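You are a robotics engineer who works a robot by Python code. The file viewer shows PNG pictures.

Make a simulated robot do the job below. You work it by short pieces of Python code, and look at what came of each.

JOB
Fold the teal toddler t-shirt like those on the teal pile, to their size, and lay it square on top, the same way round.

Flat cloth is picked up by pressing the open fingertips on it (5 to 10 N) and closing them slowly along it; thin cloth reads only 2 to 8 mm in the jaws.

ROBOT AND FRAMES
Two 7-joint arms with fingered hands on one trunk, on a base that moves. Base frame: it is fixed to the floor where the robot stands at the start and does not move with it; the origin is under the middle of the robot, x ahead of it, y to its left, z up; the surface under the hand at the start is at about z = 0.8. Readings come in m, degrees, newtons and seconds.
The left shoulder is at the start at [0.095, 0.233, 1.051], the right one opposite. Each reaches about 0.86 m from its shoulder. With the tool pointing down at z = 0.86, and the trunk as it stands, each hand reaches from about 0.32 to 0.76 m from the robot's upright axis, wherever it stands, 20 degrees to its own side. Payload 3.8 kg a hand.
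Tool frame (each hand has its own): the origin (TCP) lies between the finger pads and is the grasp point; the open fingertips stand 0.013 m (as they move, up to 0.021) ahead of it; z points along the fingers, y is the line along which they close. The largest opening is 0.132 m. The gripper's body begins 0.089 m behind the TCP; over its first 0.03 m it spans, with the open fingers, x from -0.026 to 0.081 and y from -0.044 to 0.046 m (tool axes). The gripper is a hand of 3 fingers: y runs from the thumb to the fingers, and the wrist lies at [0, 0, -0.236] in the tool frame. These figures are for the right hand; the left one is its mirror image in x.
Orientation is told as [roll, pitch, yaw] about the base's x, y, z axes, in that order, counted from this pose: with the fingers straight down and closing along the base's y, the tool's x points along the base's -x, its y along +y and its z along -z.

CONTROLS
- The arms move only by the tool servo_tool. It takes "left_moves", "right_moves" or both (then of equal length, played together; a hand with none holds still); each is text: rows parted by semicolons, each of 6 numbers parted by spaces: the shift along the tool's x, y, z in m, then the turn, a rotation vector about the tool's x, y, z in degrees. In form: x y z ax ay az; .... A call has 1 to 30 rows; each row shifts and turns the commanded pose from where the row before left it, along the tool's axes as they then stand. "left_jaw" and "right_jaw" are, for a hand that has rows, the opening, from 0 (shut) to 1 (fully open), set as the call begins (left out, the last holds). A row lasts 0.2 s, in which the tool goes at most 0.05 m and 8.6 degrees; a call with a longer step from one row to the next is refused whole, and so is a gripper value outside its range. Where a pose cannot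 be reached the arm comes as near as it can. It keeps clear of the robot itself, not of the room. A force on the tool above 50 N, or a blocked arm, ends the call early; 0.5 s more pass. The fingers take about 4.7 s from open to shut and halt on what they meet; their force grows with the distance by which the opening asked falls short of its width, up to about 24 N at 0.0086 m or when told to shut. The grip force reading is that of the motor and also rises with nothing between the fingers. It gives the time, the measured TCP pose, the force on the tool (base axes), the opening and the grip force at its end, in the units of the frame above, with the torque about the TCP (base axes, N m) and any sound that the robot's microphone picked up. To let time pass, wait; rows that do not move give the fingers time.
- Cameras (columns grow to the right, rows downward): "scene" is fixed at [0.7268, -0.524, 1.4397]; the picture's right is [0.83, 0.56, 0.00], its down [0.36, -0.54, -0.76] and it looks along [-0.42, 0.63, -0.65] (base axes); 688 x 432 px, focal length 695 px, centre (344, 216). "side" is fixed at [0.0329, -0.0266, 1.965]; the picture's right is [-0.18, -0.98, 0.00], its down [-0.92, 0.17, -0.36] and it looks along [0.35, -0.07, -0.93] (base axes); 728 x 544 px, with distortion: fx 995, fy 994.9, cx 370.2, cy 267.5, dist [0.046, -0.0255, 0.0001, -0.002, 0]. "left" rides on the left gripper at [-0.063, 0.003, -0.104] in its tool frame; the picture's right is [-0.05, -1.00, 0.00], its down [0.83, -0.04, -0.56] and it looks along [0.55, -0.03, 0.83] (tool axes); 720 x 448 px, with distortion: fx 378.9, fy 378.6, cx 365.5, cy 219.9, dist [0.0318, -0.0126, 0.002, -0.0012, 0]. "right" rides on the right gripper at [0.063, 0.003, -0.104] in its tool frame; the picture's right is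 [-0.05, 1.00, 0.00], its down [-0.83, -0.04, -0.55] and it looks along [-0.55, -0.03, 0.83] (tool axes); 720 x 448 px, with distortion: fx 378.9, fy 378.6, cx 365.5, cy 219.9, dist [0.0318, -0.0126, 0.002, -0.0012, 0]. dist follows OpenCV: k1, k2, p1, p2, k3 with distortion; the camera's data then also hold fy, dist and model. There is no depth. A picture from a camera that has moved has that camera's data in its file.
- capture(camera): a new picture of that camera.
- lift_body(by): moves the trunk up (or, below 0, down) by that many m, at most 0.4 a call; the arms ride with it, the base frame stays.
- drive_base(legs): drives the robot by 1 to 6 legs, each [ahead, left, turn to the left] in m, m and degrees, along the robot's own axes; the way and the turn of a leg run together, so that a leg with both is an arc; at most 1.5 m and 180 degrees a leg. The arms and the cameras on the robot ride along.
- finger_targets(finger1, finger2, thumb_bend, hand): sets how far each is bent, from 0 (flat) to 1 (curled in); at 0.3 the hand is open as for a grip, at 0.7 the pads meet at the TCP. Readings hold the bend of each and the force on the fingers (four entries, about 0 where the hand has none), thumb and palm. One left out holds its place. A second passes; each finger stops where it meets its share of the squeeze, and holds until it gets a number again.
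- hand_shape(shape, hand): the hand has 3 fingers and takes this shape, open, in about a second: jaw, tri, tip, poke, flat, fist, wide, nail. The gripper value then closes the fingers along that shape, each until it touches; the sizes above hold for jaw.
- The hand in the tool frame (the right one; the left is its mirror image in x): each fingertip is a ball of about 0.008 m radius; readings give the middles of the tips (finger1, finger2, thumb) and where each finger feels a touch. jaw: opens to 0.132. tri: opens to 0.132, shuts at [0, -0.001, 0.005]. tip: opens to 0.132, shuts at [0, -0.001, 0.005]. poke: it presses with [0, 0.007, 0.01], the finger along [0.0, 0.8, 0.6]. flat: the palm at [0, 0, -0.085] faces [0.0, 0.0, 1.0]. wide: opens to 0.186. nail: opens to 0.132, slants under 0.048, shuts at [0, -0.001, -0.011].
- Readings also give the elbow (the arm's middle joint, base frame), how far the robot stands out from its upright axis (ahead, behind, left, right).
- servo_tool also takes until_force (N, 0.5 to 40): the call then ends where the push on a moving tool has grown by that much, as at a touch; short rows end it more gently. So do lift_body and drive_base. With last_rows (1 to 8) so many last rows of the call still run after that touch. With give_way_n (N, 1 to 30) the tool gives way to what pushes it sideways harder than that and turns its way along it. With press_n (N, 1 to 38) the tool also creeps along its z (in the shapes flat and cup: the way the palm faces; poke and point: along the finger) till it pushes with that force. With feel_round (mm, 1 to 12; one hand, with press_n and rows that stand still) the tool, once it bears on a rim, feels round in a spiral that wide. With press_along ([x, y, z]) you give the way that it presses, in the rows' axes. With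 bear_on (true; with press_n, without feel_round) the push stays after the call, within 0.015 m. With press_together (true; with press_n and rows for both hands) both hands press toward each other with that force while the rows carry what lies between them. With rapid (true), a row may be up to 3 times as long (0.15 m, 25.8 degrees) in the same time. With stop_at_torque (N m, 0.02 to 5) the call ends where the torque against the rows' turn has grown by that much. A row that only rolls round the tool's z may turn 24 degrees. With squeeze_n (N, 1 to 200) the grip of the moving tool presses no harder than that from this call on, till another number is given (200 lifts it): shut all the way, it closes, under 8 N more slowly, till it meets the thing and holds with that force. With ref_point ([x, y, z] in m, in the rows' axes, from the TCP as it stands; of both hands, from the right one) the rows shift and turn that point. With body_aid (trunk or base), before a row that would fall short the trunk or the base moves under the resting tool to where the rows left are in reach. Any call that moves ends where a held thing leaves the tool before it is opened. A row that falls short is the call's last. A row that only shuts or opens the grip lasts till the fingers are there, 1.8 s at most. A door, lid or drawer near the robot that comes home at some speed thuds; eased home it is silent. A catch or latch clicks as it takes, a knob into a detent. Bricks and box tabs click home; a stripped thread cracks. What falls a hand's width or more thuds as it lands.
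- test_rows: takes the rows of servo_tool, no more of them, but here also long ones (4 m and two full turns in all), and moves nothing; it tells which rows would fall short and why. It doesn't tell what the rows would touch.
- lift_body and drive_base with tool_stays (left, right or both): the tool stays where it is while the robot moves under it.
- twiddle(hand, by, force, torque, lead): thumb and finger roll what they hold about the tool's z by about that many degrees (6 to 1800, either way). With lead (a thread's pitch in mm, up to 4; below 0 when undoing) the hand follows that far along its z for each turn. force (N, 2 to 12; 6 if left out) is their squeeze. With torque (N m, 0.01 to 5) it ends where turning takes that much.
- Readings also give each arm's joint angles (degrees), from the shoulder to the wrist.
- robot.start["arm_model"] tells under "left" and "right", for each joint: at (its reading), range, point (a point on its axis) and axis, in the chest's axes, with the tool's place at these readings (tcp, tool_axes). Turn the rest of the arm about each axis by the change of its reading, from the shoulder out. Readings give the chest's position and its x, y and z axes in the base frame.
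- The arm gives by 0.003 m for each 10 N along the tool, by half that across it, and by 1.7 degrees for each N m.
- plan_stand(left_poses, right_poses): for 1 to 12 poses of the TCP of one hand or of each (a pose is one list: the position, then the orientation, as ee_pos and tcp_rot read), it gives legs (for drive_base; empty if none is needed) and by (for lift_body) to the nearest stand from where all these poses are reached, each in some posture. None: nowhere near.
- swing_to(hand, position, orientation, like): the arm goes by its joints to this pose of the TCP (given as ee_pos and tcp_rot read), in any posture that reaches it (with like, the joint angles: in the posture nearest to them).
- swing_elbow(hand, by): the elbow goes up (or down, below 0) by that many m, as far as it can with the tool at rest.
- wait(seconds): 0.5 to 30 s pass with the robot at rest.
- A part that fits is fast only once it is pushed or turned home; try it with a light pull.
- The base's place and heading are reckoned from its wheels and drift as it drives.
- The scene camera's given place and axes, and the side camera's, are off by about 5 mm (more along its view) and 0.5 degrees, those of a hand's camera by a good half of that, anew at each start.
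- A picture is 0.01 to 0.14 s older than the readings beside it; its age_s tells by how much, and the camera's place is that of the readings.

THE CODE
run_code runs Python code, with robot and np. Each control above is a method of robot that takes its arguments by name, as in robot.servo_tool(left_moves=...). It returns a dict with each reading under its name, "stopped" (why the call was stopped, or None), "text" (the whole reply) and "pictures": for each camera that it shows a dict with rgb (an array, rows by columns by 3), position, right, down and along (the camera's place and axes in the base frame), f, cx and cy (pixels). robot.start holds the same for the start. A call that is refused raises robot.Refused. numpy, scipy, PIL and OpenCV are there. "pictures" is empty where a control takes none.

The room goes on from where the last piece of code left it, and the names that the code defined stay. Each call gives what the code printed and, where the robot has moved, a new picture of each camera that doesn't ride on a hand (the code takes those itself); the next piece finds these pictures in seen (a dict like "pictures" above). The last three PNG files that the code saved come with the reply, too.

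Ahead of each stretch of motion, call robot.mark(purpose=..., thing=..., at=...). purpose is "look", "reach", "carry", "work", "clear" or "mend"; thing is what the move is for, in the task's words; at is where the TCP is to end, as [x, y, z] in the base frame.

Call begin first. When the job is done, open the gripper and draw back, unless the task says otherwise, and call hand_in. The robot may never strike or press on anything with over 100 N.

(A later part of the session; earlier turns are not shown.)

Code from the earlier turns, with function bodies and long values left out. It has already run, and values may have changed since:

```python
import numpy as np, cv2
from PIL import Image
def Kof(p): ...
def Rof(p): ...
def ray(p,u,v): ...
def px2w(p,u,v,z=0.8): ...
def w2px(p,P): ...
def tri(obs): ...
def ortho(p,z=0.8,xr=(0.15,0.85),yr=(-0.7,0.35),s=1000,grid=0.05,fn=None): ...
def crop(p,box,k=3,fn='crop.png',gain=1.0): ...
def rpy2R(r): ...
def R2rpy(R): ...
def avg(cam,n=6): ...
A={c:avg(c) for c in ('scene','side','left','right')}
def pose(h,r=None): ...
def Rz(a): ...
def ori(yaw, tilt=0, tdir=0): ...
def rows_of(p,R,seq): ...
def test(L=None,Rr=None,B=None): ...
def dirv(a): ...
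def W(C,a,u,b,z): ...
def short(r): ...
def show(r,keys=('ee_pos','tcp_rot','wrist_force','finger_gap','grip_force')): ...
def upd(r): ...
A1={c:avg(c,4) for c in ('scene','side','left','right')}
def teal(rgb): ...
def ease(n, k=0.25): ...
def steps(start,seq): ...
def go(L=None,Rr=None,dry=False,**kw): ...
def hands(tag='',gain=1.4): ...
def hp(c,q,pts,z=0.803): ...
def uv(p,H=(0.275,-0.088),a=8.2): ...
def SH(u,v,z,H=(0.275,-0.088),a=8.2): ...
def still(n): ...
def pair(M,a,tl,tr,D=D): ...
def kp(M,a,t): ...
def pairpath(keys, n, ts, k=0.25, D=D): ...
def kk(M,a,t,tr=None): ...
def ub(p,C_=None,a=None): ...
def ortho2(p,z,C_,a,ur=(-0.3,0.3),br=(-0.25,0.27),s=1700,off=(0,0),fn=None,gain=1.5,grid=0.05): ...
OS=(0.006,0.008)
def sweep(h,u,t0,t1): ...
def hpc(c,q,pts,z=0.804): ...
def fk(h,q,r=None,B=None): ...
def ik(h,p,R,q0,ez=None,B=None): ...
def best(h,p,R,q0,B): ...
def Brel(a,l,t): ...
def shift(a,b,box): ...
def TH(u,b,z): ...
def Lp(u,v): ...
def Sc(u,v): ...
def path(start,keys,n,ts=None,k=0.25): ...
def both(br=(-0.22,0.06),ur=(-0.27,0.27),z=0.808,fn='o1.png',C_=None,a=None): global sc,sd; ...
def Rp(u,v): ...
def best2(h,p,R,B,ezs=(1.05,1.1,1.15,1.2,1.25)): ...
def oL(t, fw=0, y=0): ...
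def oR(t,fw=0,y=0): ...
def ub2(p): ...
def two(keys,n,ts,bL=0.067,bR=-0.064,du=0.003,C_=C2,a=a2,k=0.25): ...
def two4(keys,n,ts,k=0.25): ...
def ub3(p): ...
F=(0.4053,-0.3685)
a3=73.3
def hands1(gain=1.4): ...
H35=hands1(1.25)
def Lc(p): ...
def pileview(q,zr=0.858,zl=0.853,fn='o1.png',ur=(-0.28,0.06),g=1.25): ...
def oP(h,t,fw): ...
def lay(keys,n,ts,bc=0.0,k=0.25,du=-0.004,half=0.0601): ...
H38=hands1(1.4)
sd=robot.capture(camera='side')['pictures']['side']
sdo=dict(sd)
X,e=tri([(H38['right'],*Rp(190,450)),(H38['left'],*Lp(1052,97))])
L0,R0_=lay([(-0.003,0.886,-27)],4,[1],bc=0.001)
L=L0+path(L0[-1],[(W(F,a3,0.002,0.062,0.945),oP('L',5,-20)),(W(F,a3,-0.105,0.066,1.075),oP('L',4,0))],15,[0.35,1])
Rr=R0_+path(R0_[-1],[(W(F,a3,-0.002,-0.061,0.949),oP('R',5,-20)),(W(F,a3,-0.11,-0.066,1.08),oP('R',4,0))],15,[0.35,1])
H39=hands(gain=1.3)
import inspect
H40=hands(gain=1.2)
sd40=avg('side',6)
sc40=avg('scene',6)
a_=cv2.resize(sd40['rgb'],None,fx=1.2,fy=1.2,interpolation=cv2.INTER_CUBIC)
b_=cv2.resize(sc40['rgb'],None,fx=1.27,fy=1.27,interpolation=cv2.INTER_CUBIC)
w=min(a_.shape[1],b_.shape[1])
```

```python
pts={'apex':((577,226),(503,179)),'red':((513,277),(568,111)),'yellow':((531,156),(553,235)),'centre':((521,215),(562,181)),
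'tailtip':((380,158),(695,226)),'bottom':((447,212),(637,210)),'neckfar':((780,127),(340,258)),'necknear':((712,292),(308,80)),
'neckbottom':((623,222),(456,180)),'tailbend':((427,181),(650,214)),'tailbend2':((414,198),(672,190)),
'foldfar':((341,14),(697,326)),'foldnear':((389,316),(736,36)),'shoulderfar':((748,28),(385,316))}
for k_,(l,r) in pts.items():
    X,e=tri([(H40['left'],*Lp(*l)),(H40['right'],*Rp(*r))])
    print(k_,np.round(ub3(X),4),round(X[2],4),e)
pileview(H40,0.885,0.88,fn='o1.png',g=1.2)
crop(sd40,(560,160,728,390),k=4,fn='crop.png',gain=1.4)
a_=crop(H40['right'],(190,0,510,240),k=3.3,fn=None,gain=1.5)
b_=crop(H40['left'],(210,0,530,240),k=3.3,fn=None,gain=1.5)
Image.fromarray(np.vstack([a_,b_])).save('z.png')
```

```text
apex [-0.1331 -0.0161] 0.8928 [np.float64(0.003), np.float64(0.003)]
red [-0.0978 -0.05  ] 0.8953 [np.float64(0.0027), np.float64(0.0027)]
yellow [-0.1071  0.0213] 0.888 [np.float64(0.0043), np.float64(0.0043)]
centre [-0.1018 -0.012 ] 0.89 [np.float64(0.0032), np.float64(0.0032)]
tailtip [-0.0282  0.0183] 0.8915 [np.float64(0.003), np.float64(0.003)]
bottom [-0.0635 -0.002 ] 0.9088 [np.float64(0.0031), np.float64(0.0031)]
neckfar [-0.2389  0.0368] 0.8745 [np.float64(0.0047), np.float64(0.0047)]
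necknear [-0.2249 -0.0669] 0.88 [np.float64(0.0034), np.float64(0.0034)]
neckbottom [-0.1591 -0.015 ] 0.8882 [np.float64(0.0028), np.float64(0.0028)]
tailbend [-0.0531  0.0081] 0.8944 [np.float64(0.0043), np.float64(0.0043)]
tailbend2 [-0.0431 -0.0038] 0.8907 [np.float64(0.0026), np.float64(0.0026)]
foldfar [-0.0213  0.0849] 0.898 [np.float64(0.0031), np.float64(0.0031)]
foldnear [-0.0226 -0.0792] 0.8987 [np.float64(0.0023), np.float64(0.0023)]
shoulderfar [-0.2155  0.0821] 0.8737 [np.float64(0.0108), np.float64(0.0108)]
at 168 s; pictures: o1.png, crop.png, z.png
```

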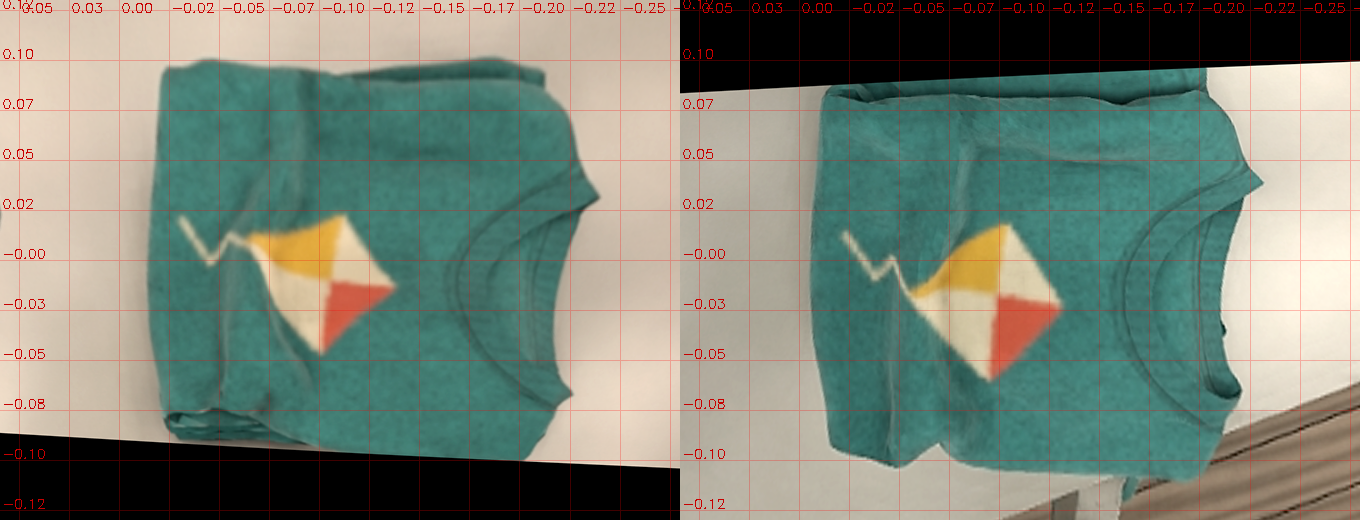

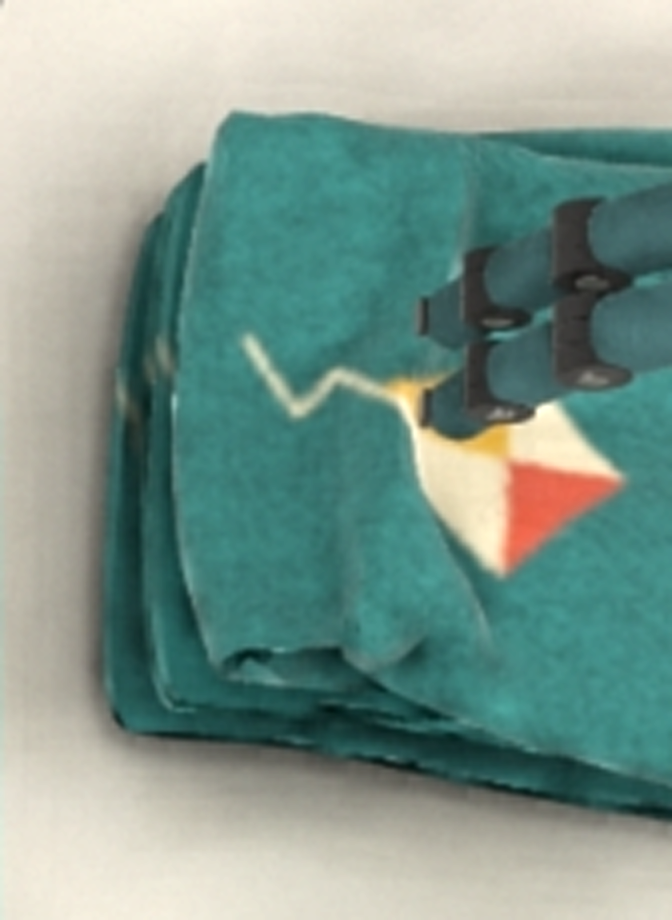

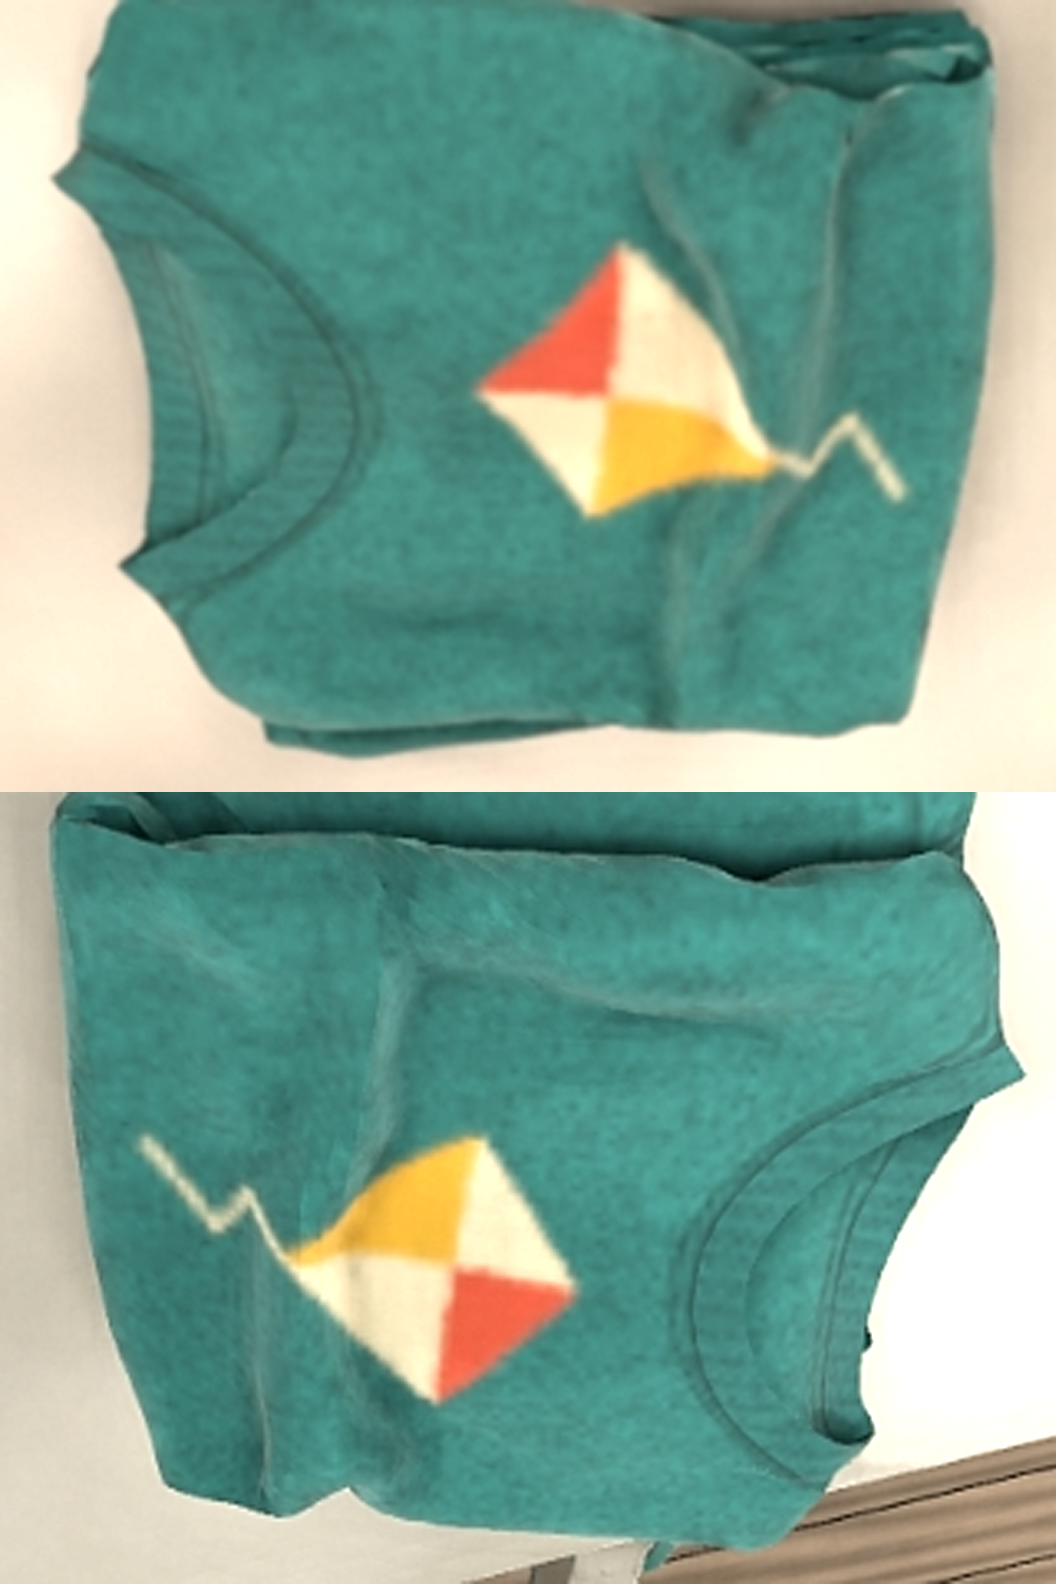

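```python
for c in ('left','right'): print(c,'now',ub3(np.array(H40[c]['position'])),H40[c]['position'][2],'H35',ub3(np.array(H35[c]['position'])),H35[c]['position'][2])
print('side',ub3(np.array(sd40['position'])))
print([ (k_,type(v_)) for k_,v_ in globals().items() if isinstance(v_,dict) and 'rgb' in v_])
print(A.keys() if isinstance(A,dict) else type(A), A1.keys() if isinstance(A1,dict) else type(A1))
s0=robot.start['pictures']['side']
kw=dict(ur=(-0.2,0.06),br=(-0.14,0.14),s=2200,gain=1.5,grid=0.025,off=OS)
Image.fromarray(np.hstack([ortho2(s0,0.857,F,a3,**kw),ortho2(sd40,0.87,F,a3,**kw)])).save('o2.png')
pileview(H35,0.857,0.857,fn='o3.png',g=1.25)
pileview(H40,0.868,0.868,fn='o1.png',g=1.25)
```

```text
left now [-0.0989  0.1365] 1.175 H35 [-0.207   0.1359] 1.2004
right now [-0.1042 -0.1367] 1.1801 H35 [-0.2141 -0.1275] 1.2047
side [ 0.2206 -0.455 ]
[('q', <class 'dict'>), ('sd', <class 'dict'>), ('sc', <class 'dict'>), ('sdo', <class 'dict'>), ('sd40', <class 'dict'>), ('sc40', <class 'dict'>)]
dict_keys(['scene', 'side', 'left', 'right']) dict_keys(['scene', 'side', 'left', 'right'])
at 168 s; pictures: o2.png, o3.png, o1.png
```

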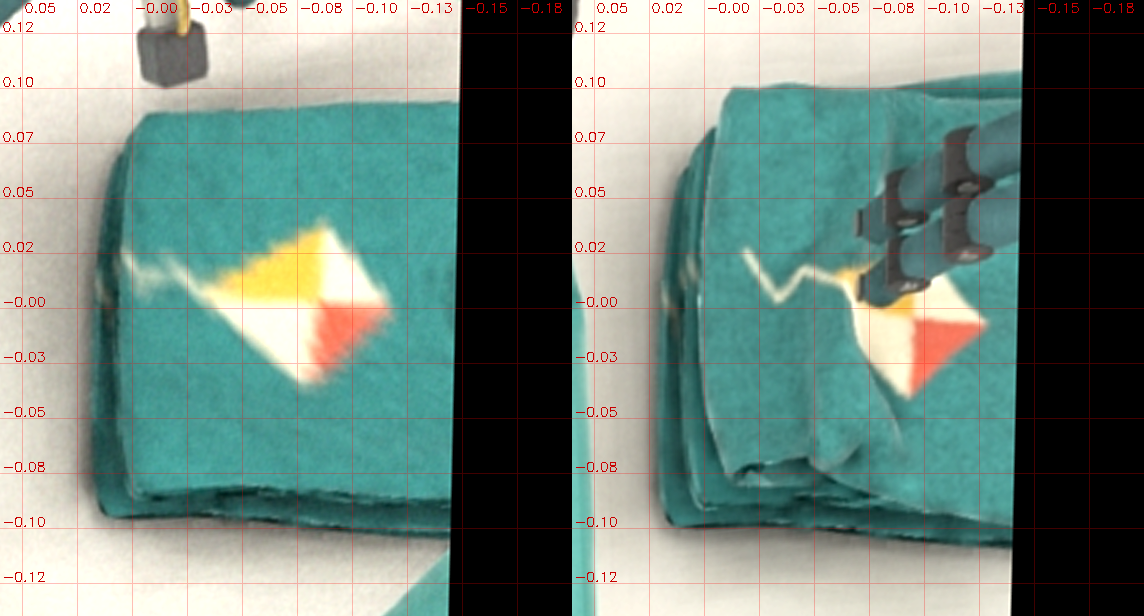

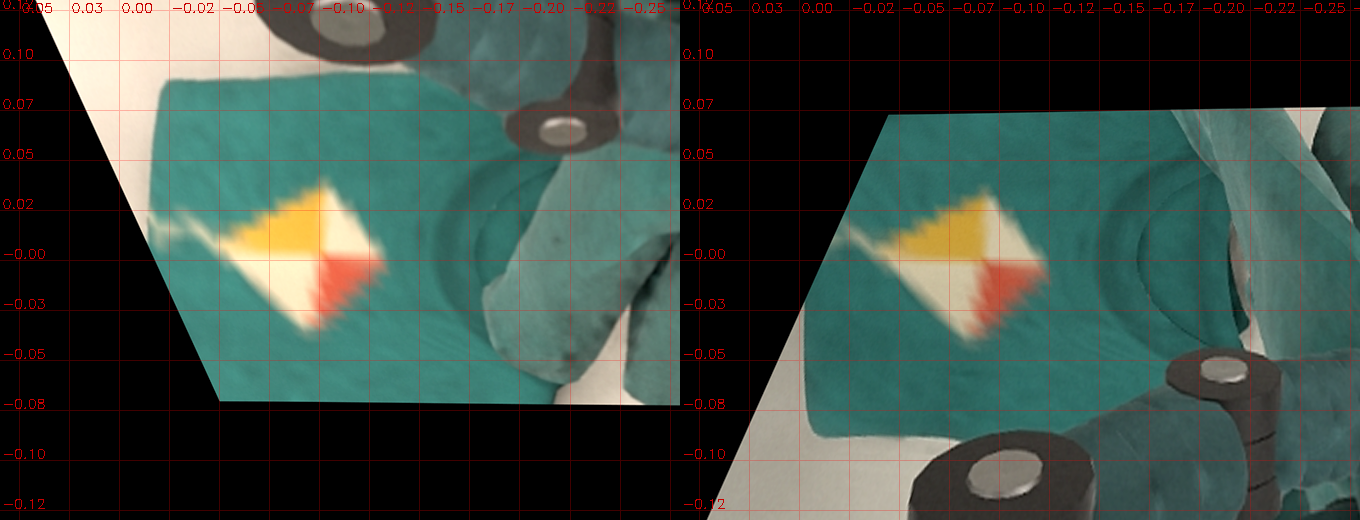

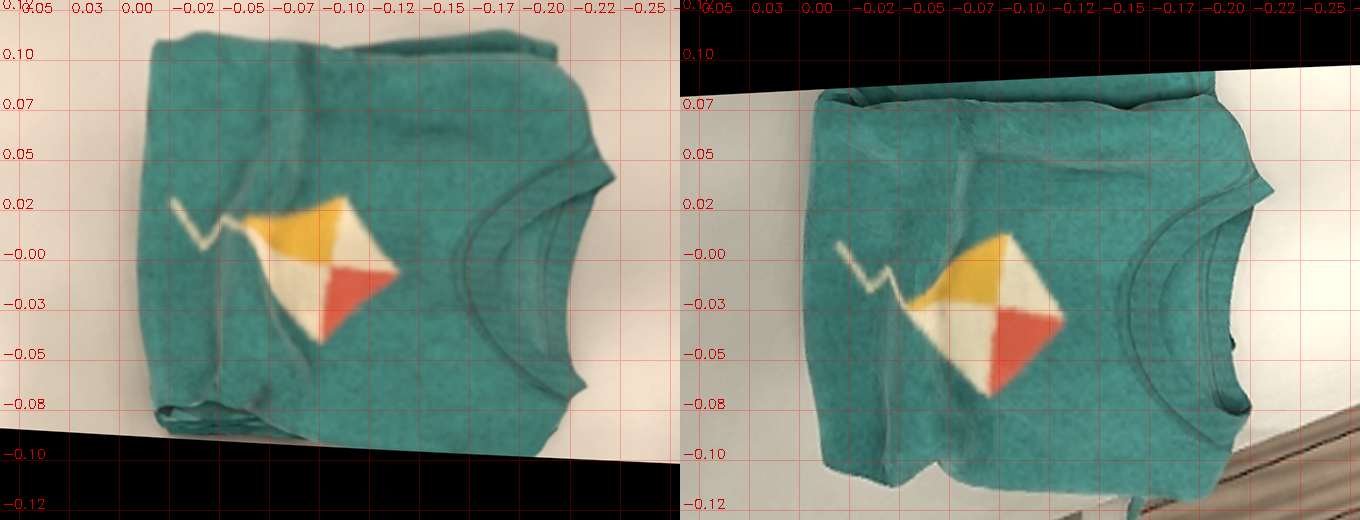

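```python
def oS(h,t,dy=0,fw=0): return Rz(dy)@oP(h,t,fw)
bc=0.004; hf=0.0605
def sq(h,uT,uF,dbT,z):
    sg=1 if h=='L' else -1
    dy=np.degrees(np.arctan2(dbT,uF-uT))
    return (W(F,a3,(uT+uF)/2,bc+sg*hf+dbT/2,z-sg*0.002),oS(h,4,dy))
L=path(pose('left'),[sq('L',-0.165,-0.035,-0.016,0.93),sq('L',-0.165,-0.035,-0.016,0.892)],9,ts=[0.66,1])
Rr=path(pose('right'),[sq('R',-0.165,-0.035,-0.016,0.93),sq('R',-0.165,-0.035,-0.016,0.892)],9,ts=[0.66,1])
go(L,Rr,dry=True)
L2=L+[sq('L',-0.165,-0.024,0,0.89)]; R2=Rr+[sq('R',-0.165,-0.024,0,0.89)]
print(short(test(L2,R2)))
L3=L2+[sq('L',-0.165,-0.024,0,0.93),(W(F,a3,-0.155,0.135,0.92),oS('L',4)),(W(F,a3,-0.155,0.135,0.875),oS('L',4)),(W(F,a3,-0.155,0.095,0.875),oS('L',4))]
print(short(test(L3,R2+[R2[-1]]*4)))
print([ (np.round(ub3(p_),3),round(p_[2],3)) for p_,_ in L])
```

```text
left 9 [0.034 1.388]
right 9 [0.034 1.418]
every row is in reach
every row is in reach
every row is in reach
[(array([-0.103,  0.065]), np.float64(1.061)), (array([-0.102,  0.063]), np.float64(1.031)), (array([-0.101,  0.061]), np.float64(0.997)), (array([-0.101,  0.059]), np.float64(0.967)), (array([-0.1  ,  0.057]), np.float64(0.942)), (array([-0.1  ,  0.056]), np.float64(0.922)), (array([-0.1  ,  0.056]), np.float64(0.905)), (array([-0.1  ,  0.056]), np.float64(0.894)), (array([-0.1  ,  0.056]), np.float64(0.89))]
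at 168 s; pictures: scene, side
```

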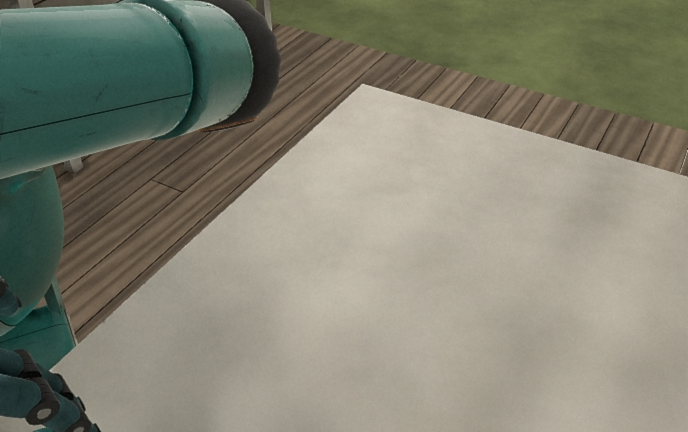

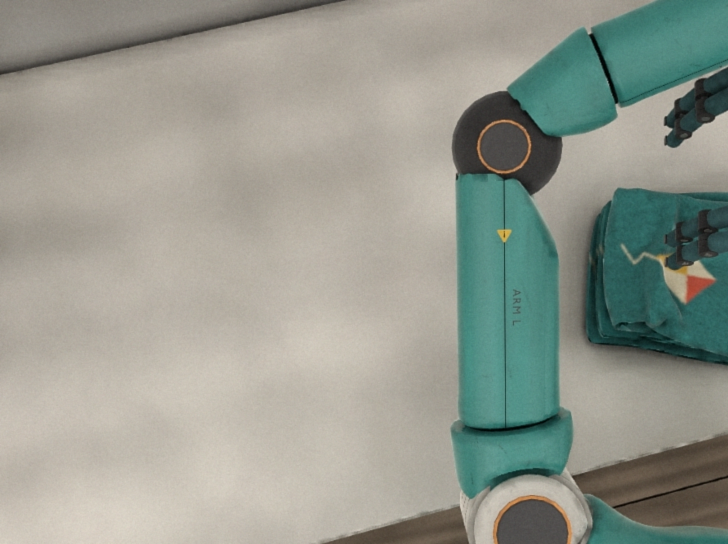

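```python
robot.mark(purpose='reach',thing='teal toddler t-shirt',at=[float(x) for x in L[-1][0]])
r=go(L,Rr,left_jaw=0.865,right_jaw=0.865)
for h in ('left','right'):
    print(h,r[h+'_finger forces'],r[h+'_fingertips'])
    p_,R_=pose(h)
    print([ (np.round(ub3(p_+R_@np.array(t_)),3),round((p_+R_@np.array(t_))[2],4)) for t_ in r[h+'_fingertips']])
H41=hands1(1.4)
```

```text
t 169.9 stopped None base [-0.0883, -0.3127, -35.3]
  left ee_pos=[0.4307, -0.4807, 0.8895] tcp_rot=[0.0, 4.1, -23.3] wrist_force=[0.2, -0.2, 0.7] finger_gap=0.1134 grip_force=0.1
  right ee_pos=[0.3152, -0.4455, 0.8939] tcp_rot=[0.2, -3.9, -23.6] wrist_force=[0.2, -0.2, 0.6] finger_gap=0.113 grip_force=0.1
  err left [ 0.     -0.0002 -0.0005] 0.4
  err right [ 0.0004  0.0002 -0.0001] 0.3
left [0.0, 0.0, 0.0, 0.1, 0.1, 0.0] [[-0.0114, 0.0647, 0.0059], [0.0117, 0.0653, 0.0061], [0.0003, -0.0656, 0.0042]]
[(array([-0.037,  0.075]), np.float64(0.8828)), (array([-0.034,  0.052]), np.float64(0.8843)), (array([-0.165,  0.048]), np.float64(0.8853))]
right [0.0, 0.0, 0.0, 0.0, 0.1, 0.0] [[0.0122, 0.0644, 0.005], [-0.0118, 0.065, 0.0043], [-0.0008, -0.0659, 0.0037]]
[(array([-0.034, -0.068]), np.float64(0.8883)), (array([-0.036, -0.044]), np.float64(0.8906)), (array([-0.165, -0.071]), np.float64(0.89))]
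at 170 s; pictures: scene, side, left.png, right.png
```

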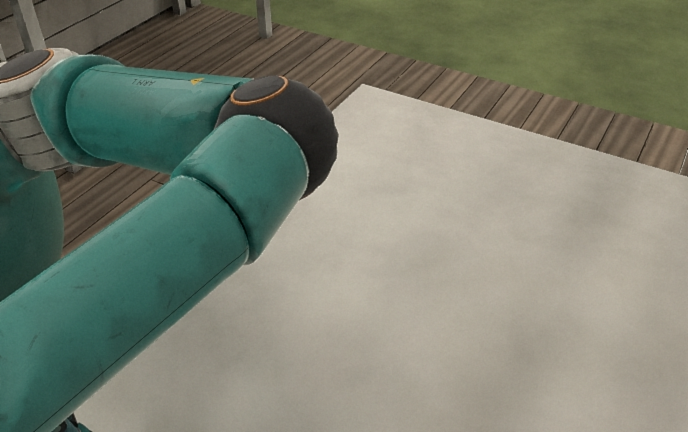

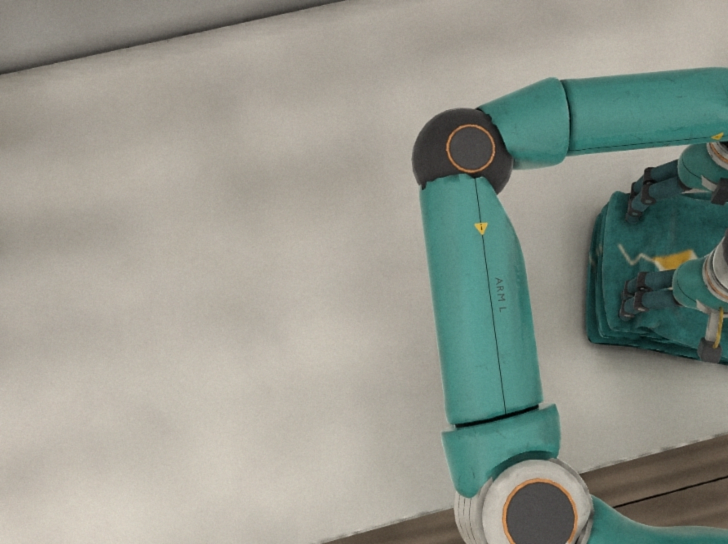

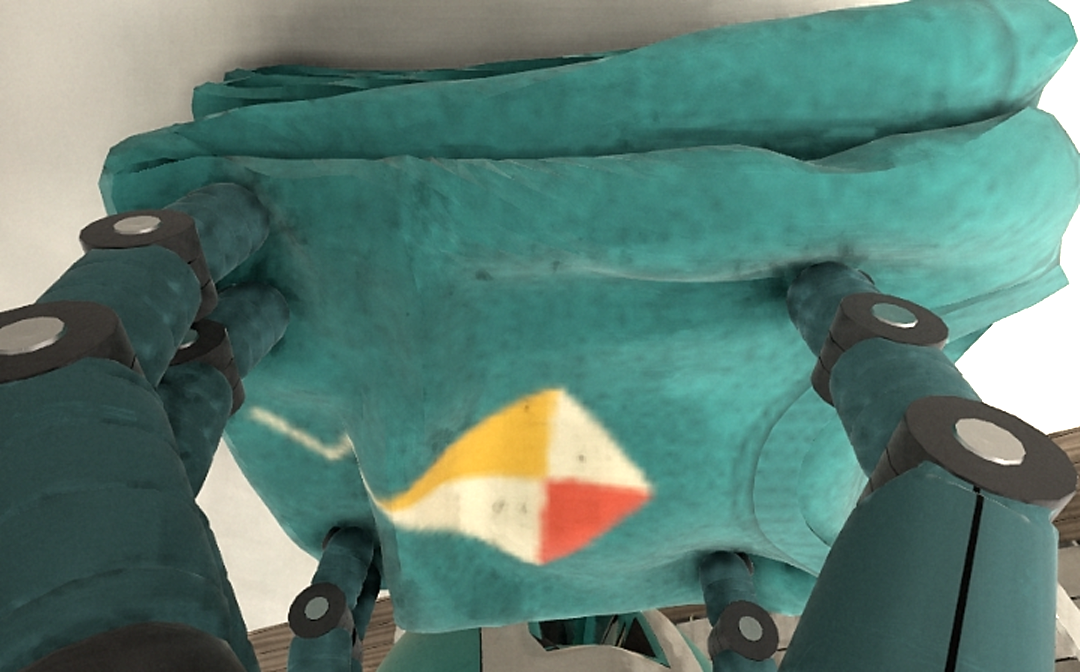

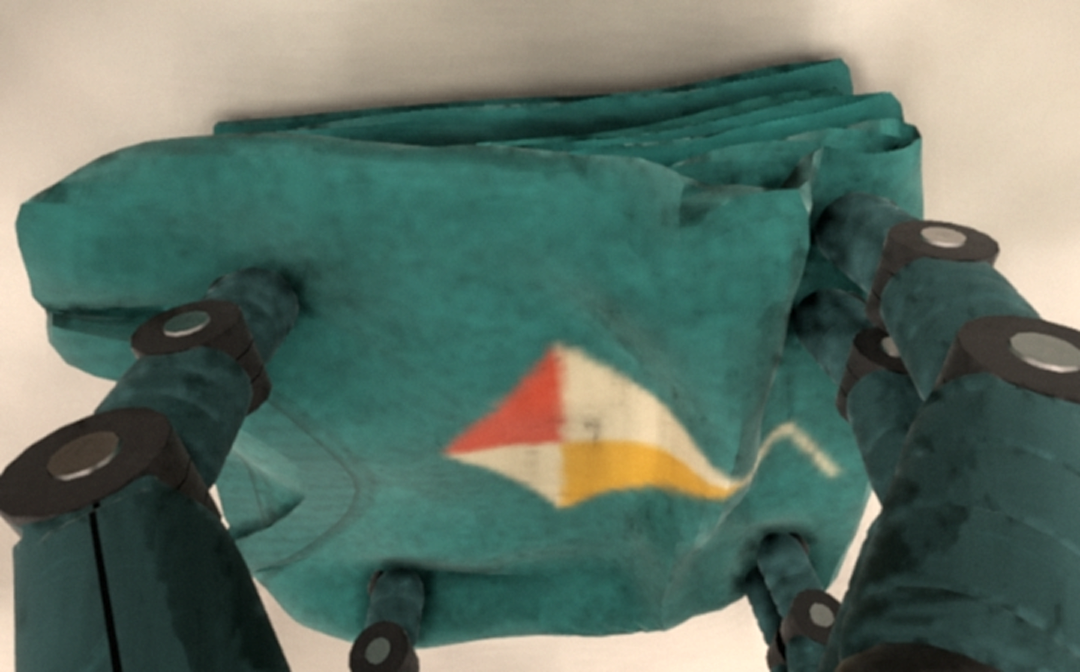

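```python
def lower(k_,dz): return (k_[0]-np.array([0,0,dz]),k_[1])
L=[sq('L',-0.165,-0.031,-0.0155,0.888),sq('L',-0.165,-0.026,-0.012,0.887),sq('L',-0.165,-0.021,-0.007,0.887),sq('L',-0.165,-0.020,-0.002,0.887),sq('L',-0.165,-0.020,0.001,0.887)]
Rr=[lower(sq('R',-0.165,uf,db,z_),0.002) for uf,db,z_ in ((-0.031,-0.0155,0.888),(-0.026,-0.012,0.887),(-0.021,-0.007,0.887),(-0.020,-0.002,0.887),(-0.020,0.001,0.887))]
robot.mark(purpose='work',thing='teal toddler t-shirt',at=[float(x) for x in L[-1][0]])
r=go(L,Rr,left_jaw=0.98,right_jaw=0.98)
def tipsub(r):
    for h in ('left','right'):
        p_,R_=pose(h)
        print(h,r[h+'_finger forces'],[ (np.round(ub3(p_+R_@np.array(t_)),3).tolist(),round(float((p_+R_@np.array(t_))[2]),4)) for t_ in r[h+'_fingertips']])
tipsub(r)
H42=hands1(1.4)
```

```text
t 171.4 stopped None base [-0.0883, -0.3127, -35.3]
  left ee_pos=[0.4411, -0.476, 0.886] tcp_rot=[0.2, 4.0, -16.8] wrist_force=[-0.2, 0.1, 0.8] finger_gap=0.1296 grip_force=0.0
  right ee_pos=[0.3248, -0.4408, 0.8876] tcp_rot=[-0.3, -3.9, -16.6] wrist_force=[-1.4, -1.0, 3.0] finger_gap=0.1292 grip_force=0.0
  err left [ 0.0001 -0.0002  0.001 ] 0.5
  err right [-0.0003  0.0002  0.0006] 0.4
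left [0.0, 0.0, 0.0, 0.0, 0.0, 0.1] [([-0.02, 0.077], 0.8809), ([-0.02, 0.053], 0.8818), ([-0.167, 0.065], 0.8819)]
right [0.0, 0.0, 0.0, 0.1, 0.0, 0.0] [([-0.018, -0.068], 0.8816), ([-0.02, -0.044], 0.8826), ([-0.168, -0.056], 0.8839)]
at 172 s; pictures: scene, side, left.png, right.png
```

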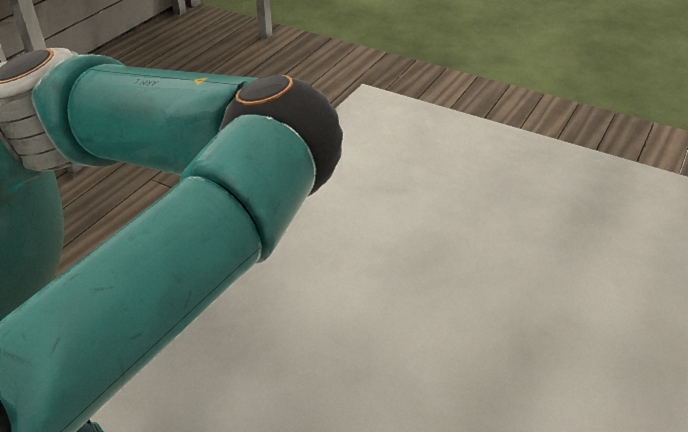

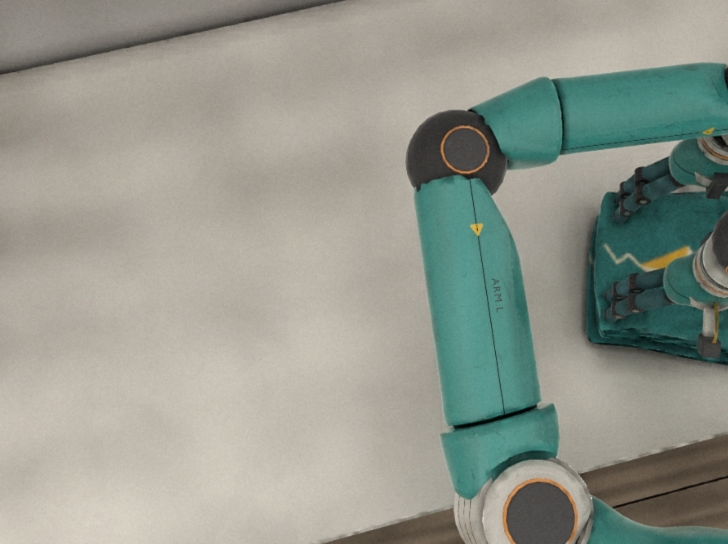

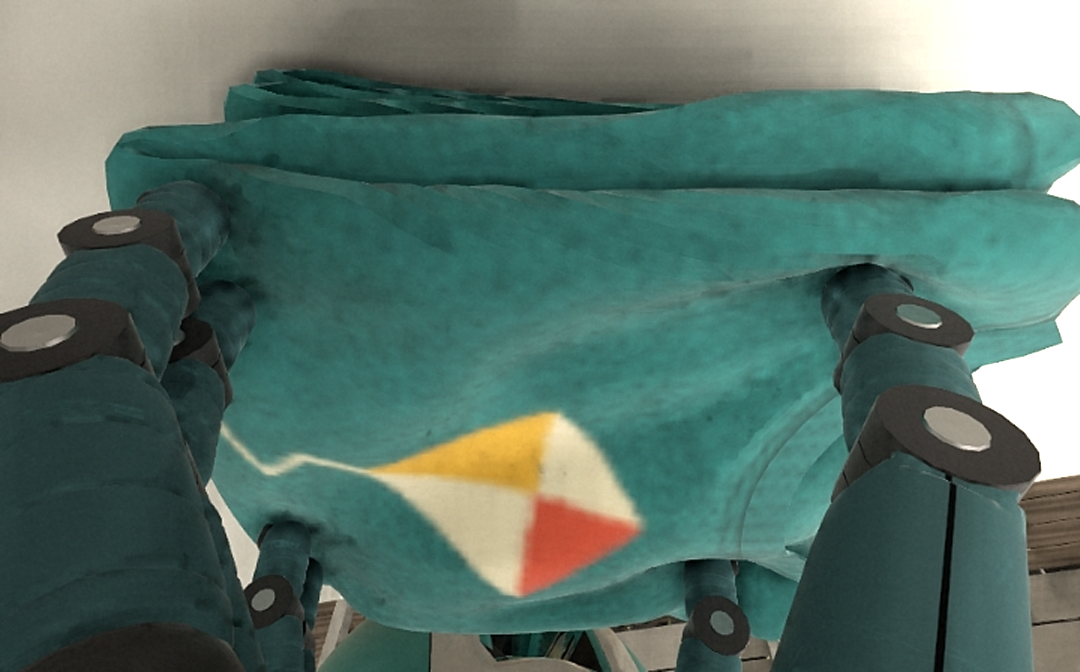

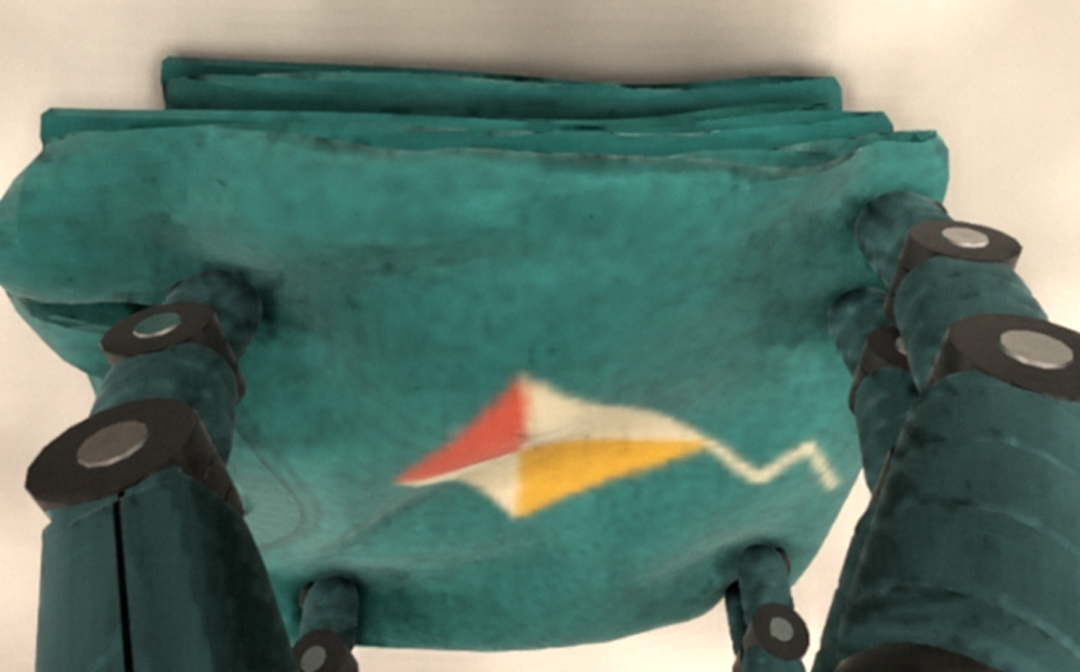

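```python
for c in ('left','right'): print(c,ub3(np.array(H42[c]['position'])),H42[c]['position'][2])
pts={'apex':((642,524),(393,483)),'red':((521,596),(522,374)),'yellow':((556,412),(517,518)),'centre':((537,496),(522,447)),'bottom':((368,473),(706,443))}
for k_,(l,r_) in pts.items():
    X,e=tri([(H42['left'],*Lp(*l)),(H42['right'],*Rp(*r_))])
    print(k_,np.round(ub3(X),4),round(X[2],4),e)
def vw(q,z_,left): return ortho2(Lc(q) if left else q,z_,F,a3,ur=(-0.26,0.03),br=(0.0,0.14) if left else (-0.14,0.0),s=2300,gain=1.4,grid=0.025)
Image.fromarray(np.vstack([np.hstack([vw(H41['left'],0.872,1),vw(H42['left'],0.872,1)]),np.hstack([vw(H41['right'],0.878,0),vw(H42['right'],0.878,0)])])).save('o1.png')
crop(avg('side',4),(560,160,728,390),k=4,fn='crop.png',gain=1.4);
```

```text
left [-0.089   0.1356] 0.9852
right [-0.0885 -0.1258] 0.9874
apex [-0.13   -0.0081] 0.894 [np.float64(0.0046), np.float64(0.0046)]
red [-0.0956 -0.0438] 0.8959 [np.float64(0.0028), np.float64(0.0028)]
yellow [-0.1025  0.0264] 0.8833 [np.float64(0.0034), np.float64(0.0034)]
centre [-0.0988 -0.0076] 0.8848 [np.float64(0.0029), np.float64(0.0029)]
bottom [-0.049  -0.0021] 0.8817 [np.float64(0.0021), np.float64(0.0021)]
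at 172 s; pictures: o1.png, crop.png
```

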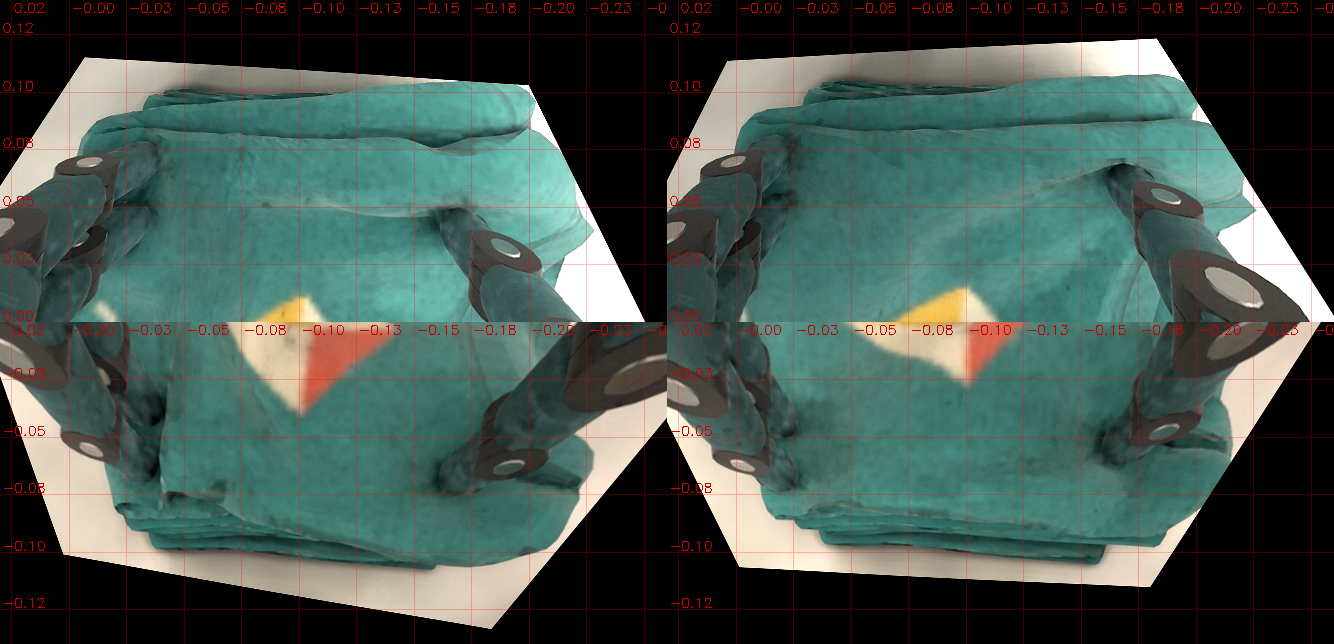

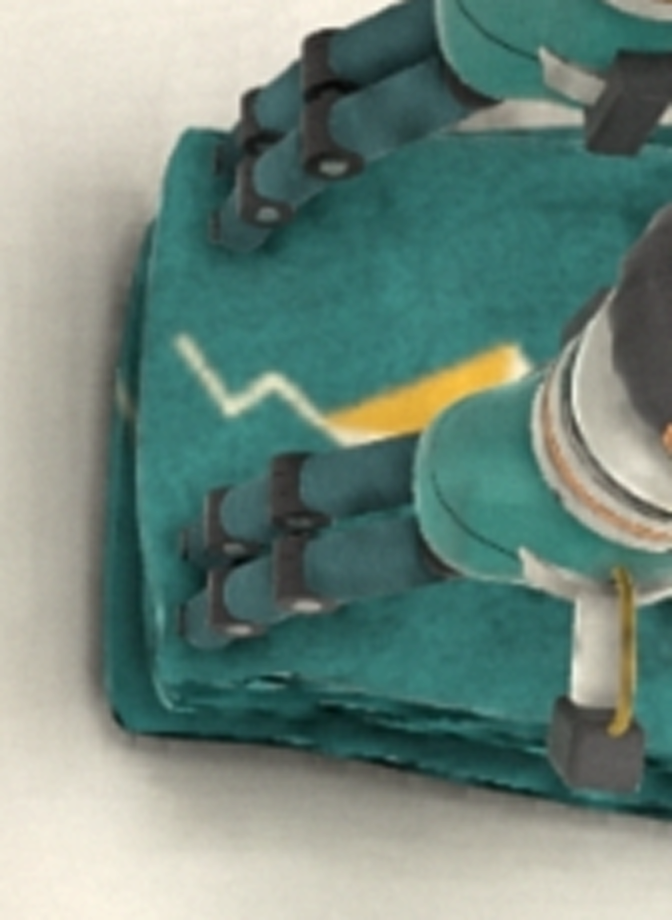

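```python
pl0,Rl0=pose('left')
K1=[(pl0+np.array([0,0,0.022]),Rl0),(W(F,a3,-0.112,0.098,0.925),oS('L',4,-3))]
L=path(pose('left'),K1,4,ts=[0.45,1])
robot.mark(purpose='reach',thing='teal toddler t-shirt',at=[float(x) for x in W(F,a3,-0.152,0.131,0.878)])
r=go(L,None)
L=path(pose('left'),[(W(F,a3,-0.140,0.130,0.912),oS('L',4,-7)),(W(F,a3,-0.152,0.133,0.879),oS('L',4,-9.5))],9,ts=[0.5,1])
r=go(L,None,left_jaw=0.52)
tipsub(r)
H43=hands1(1.4)
```

```text
t 173.8 stopped None base [-0.0883, -0.3127, -35.3]
  left ee_pos=[0.4667, -0.5035, 0.9239] tcp_rot=[-0.1, 3.7, -19.2] wrist_force=[-0.1, -0.3, 0.0] finger_gap=0.1296 grip_force=0.1
  right ee_pos=[0.3244, -0.4409, 0.8881] tcp_rot=[-0.3, -3.9, -16.5] wrist_force=[-0.7, -0.9, 3.3] finger_gap=0.1306 grip_force=0.1
  err left [-0.0003  0.0004 -0.0011] 0.6
t 176.2 stopped None base [-0.0883, -0.3127, -35.3]
  left ee_pos=[0.4889, -0.5523, 0.8793] tcp_rot=[0.0, 4.2, -26.3] wrist_force=[-0.1, -0.3, 0.4] finger_gap=0.0684 grip_force=0.0
  right ee_pos=[0.3246, -0.441, 0.8879] tcp_rot=[-0.3, -3.9, -16.5] wrist_force=[-1.0, -0.8, 2.8] finger_gap=0.1286 grip_force=0.0
  err left [-0.0001  0.      0.0003] 0.2
left [0.0, 0.0, 0.1, 0.0, 0.0, 0.0] [([-0.112, 0.152], 0.8734), ([-0.109, 0.127], 0.8749), ([-0.194, 0.125], 0.8754)]
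right [0.0, 0.1, 0.1, 0.0, 0.0, 0.0] [([-0.019, -0.068], 0.8819), ([-0.02, -0.044], 0.8829), ([-0.166, -0.055], 0.8841)]
at 177 s; pictures: scene, side, left.png, right.png
```

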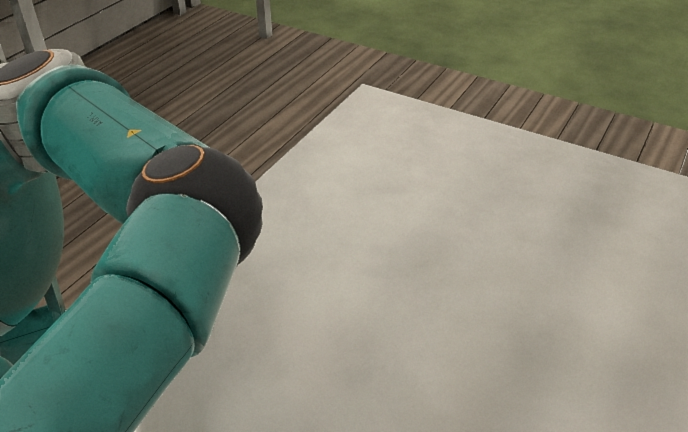

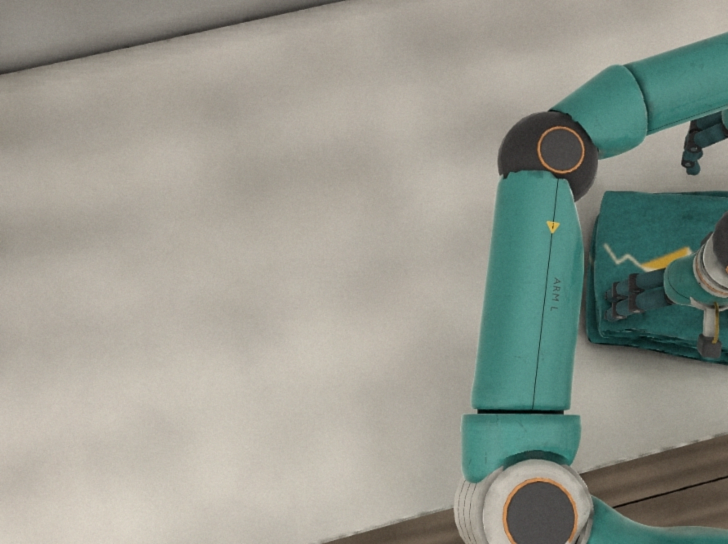

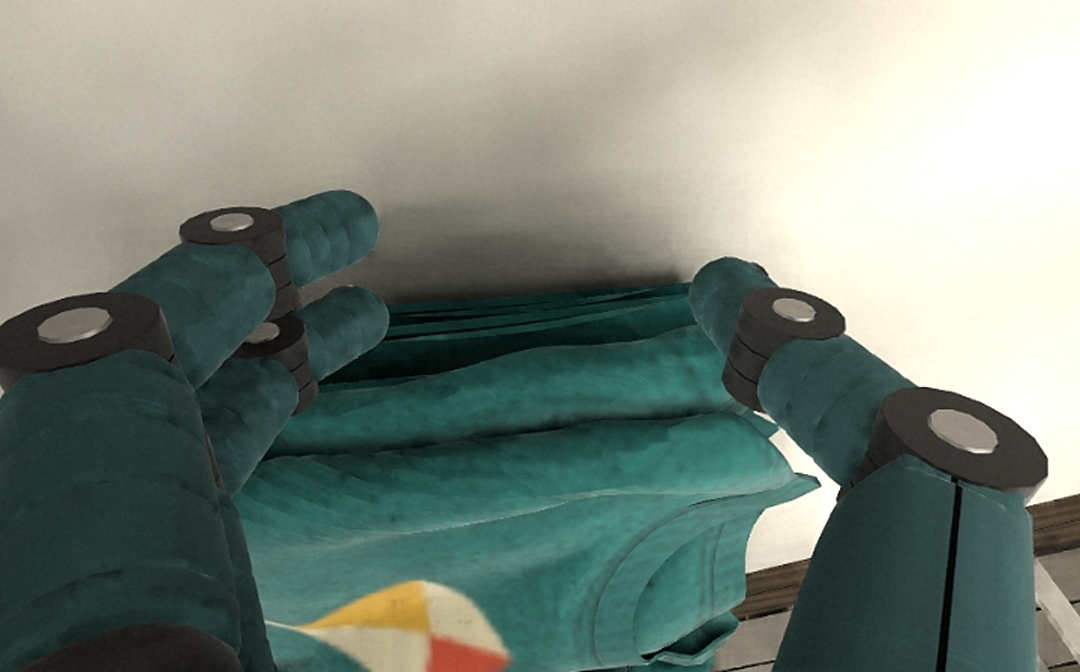

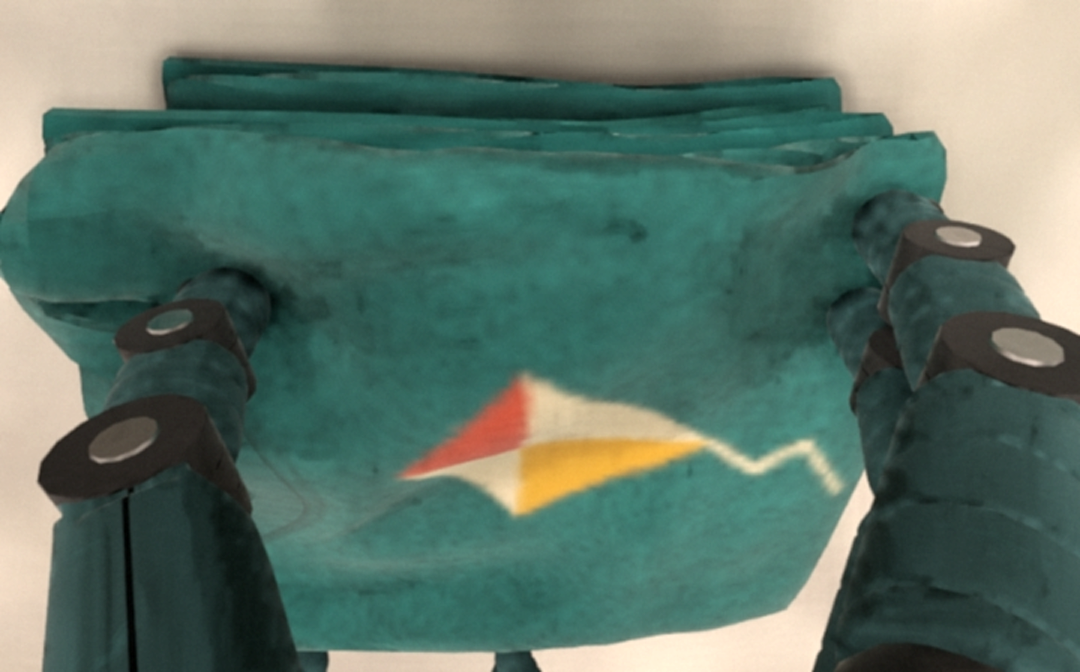

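```python
for z_ in (0.86,0.865,0.87,0.875):
    print(z_,np.round(ub3(px2w(H43['left'],*Lp(650,340),z_)),4),np.round(ub3(px2w(H42['left'],*Lp(960,92),z_)),4))
L=path(pose('left'),[(W(F,a3,-0.152,0.126,0.871),oS('L',4,-9.5)),(W(F,a3,-0.152,0.105,0.870),oS('L',4,-9.5))],6,ts=[0.35,1])
robot.mark(purpose='work',thing='teal toddler t-shirt',at=[float(x) for x in L[-1][0]])
r=go(L,None)
tipsub(r)
H44=hands1(1.6)
```

```text
0.86 [-0.1787  0.1009] [-0.1789  0.1041]
0.865 [-0.1779  0.1052] [-0.1753  0.1054]
0.87 [-0.1771  0.1095] [-0.1717  0.1066]
0.875 [-0.1763  0.1138] [-0.1681  0.1079]
t 178.3 stopped None base [-0.0883, -0.3127, -35.3]
  left ee_pos=[0.4623, -0.5445, 0.8702] tcp_rot=[-0.1, 4.1, -26.3] wrist_force=[0.6, -0.5, 0.3] finger_gap=0.0684 grip_force=0.1
  right ee_pos=[0.3246, -0.4408, 0.8878] tcp_rot=[-0.2, -3.9, -16.4] wrist_force=[-0.7, -0.4, 3.1] finger_gap=0.129 grip_force=0.0
  err left [ 0.0001 -0.0002  0.0002] 0.2
left [0.0, 0.0, 0.0, 0.0, 0.0, 0.0] [([-0.112, 0.124], 0.8642), ([-0.109, 0.1], 0.8657), ([-0.194, 0.098], 0.8664)]
right [0.0, 0.0, 0.1, 0.1, 0.0, 0.1] [([-0.018, -0.068], 0.8819), ([-0.02, -0.044], 0.8829), ([-0.165, -0.055], 0.8839)]
at 178 s; pictures: scene, side, left.png, right.png
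```

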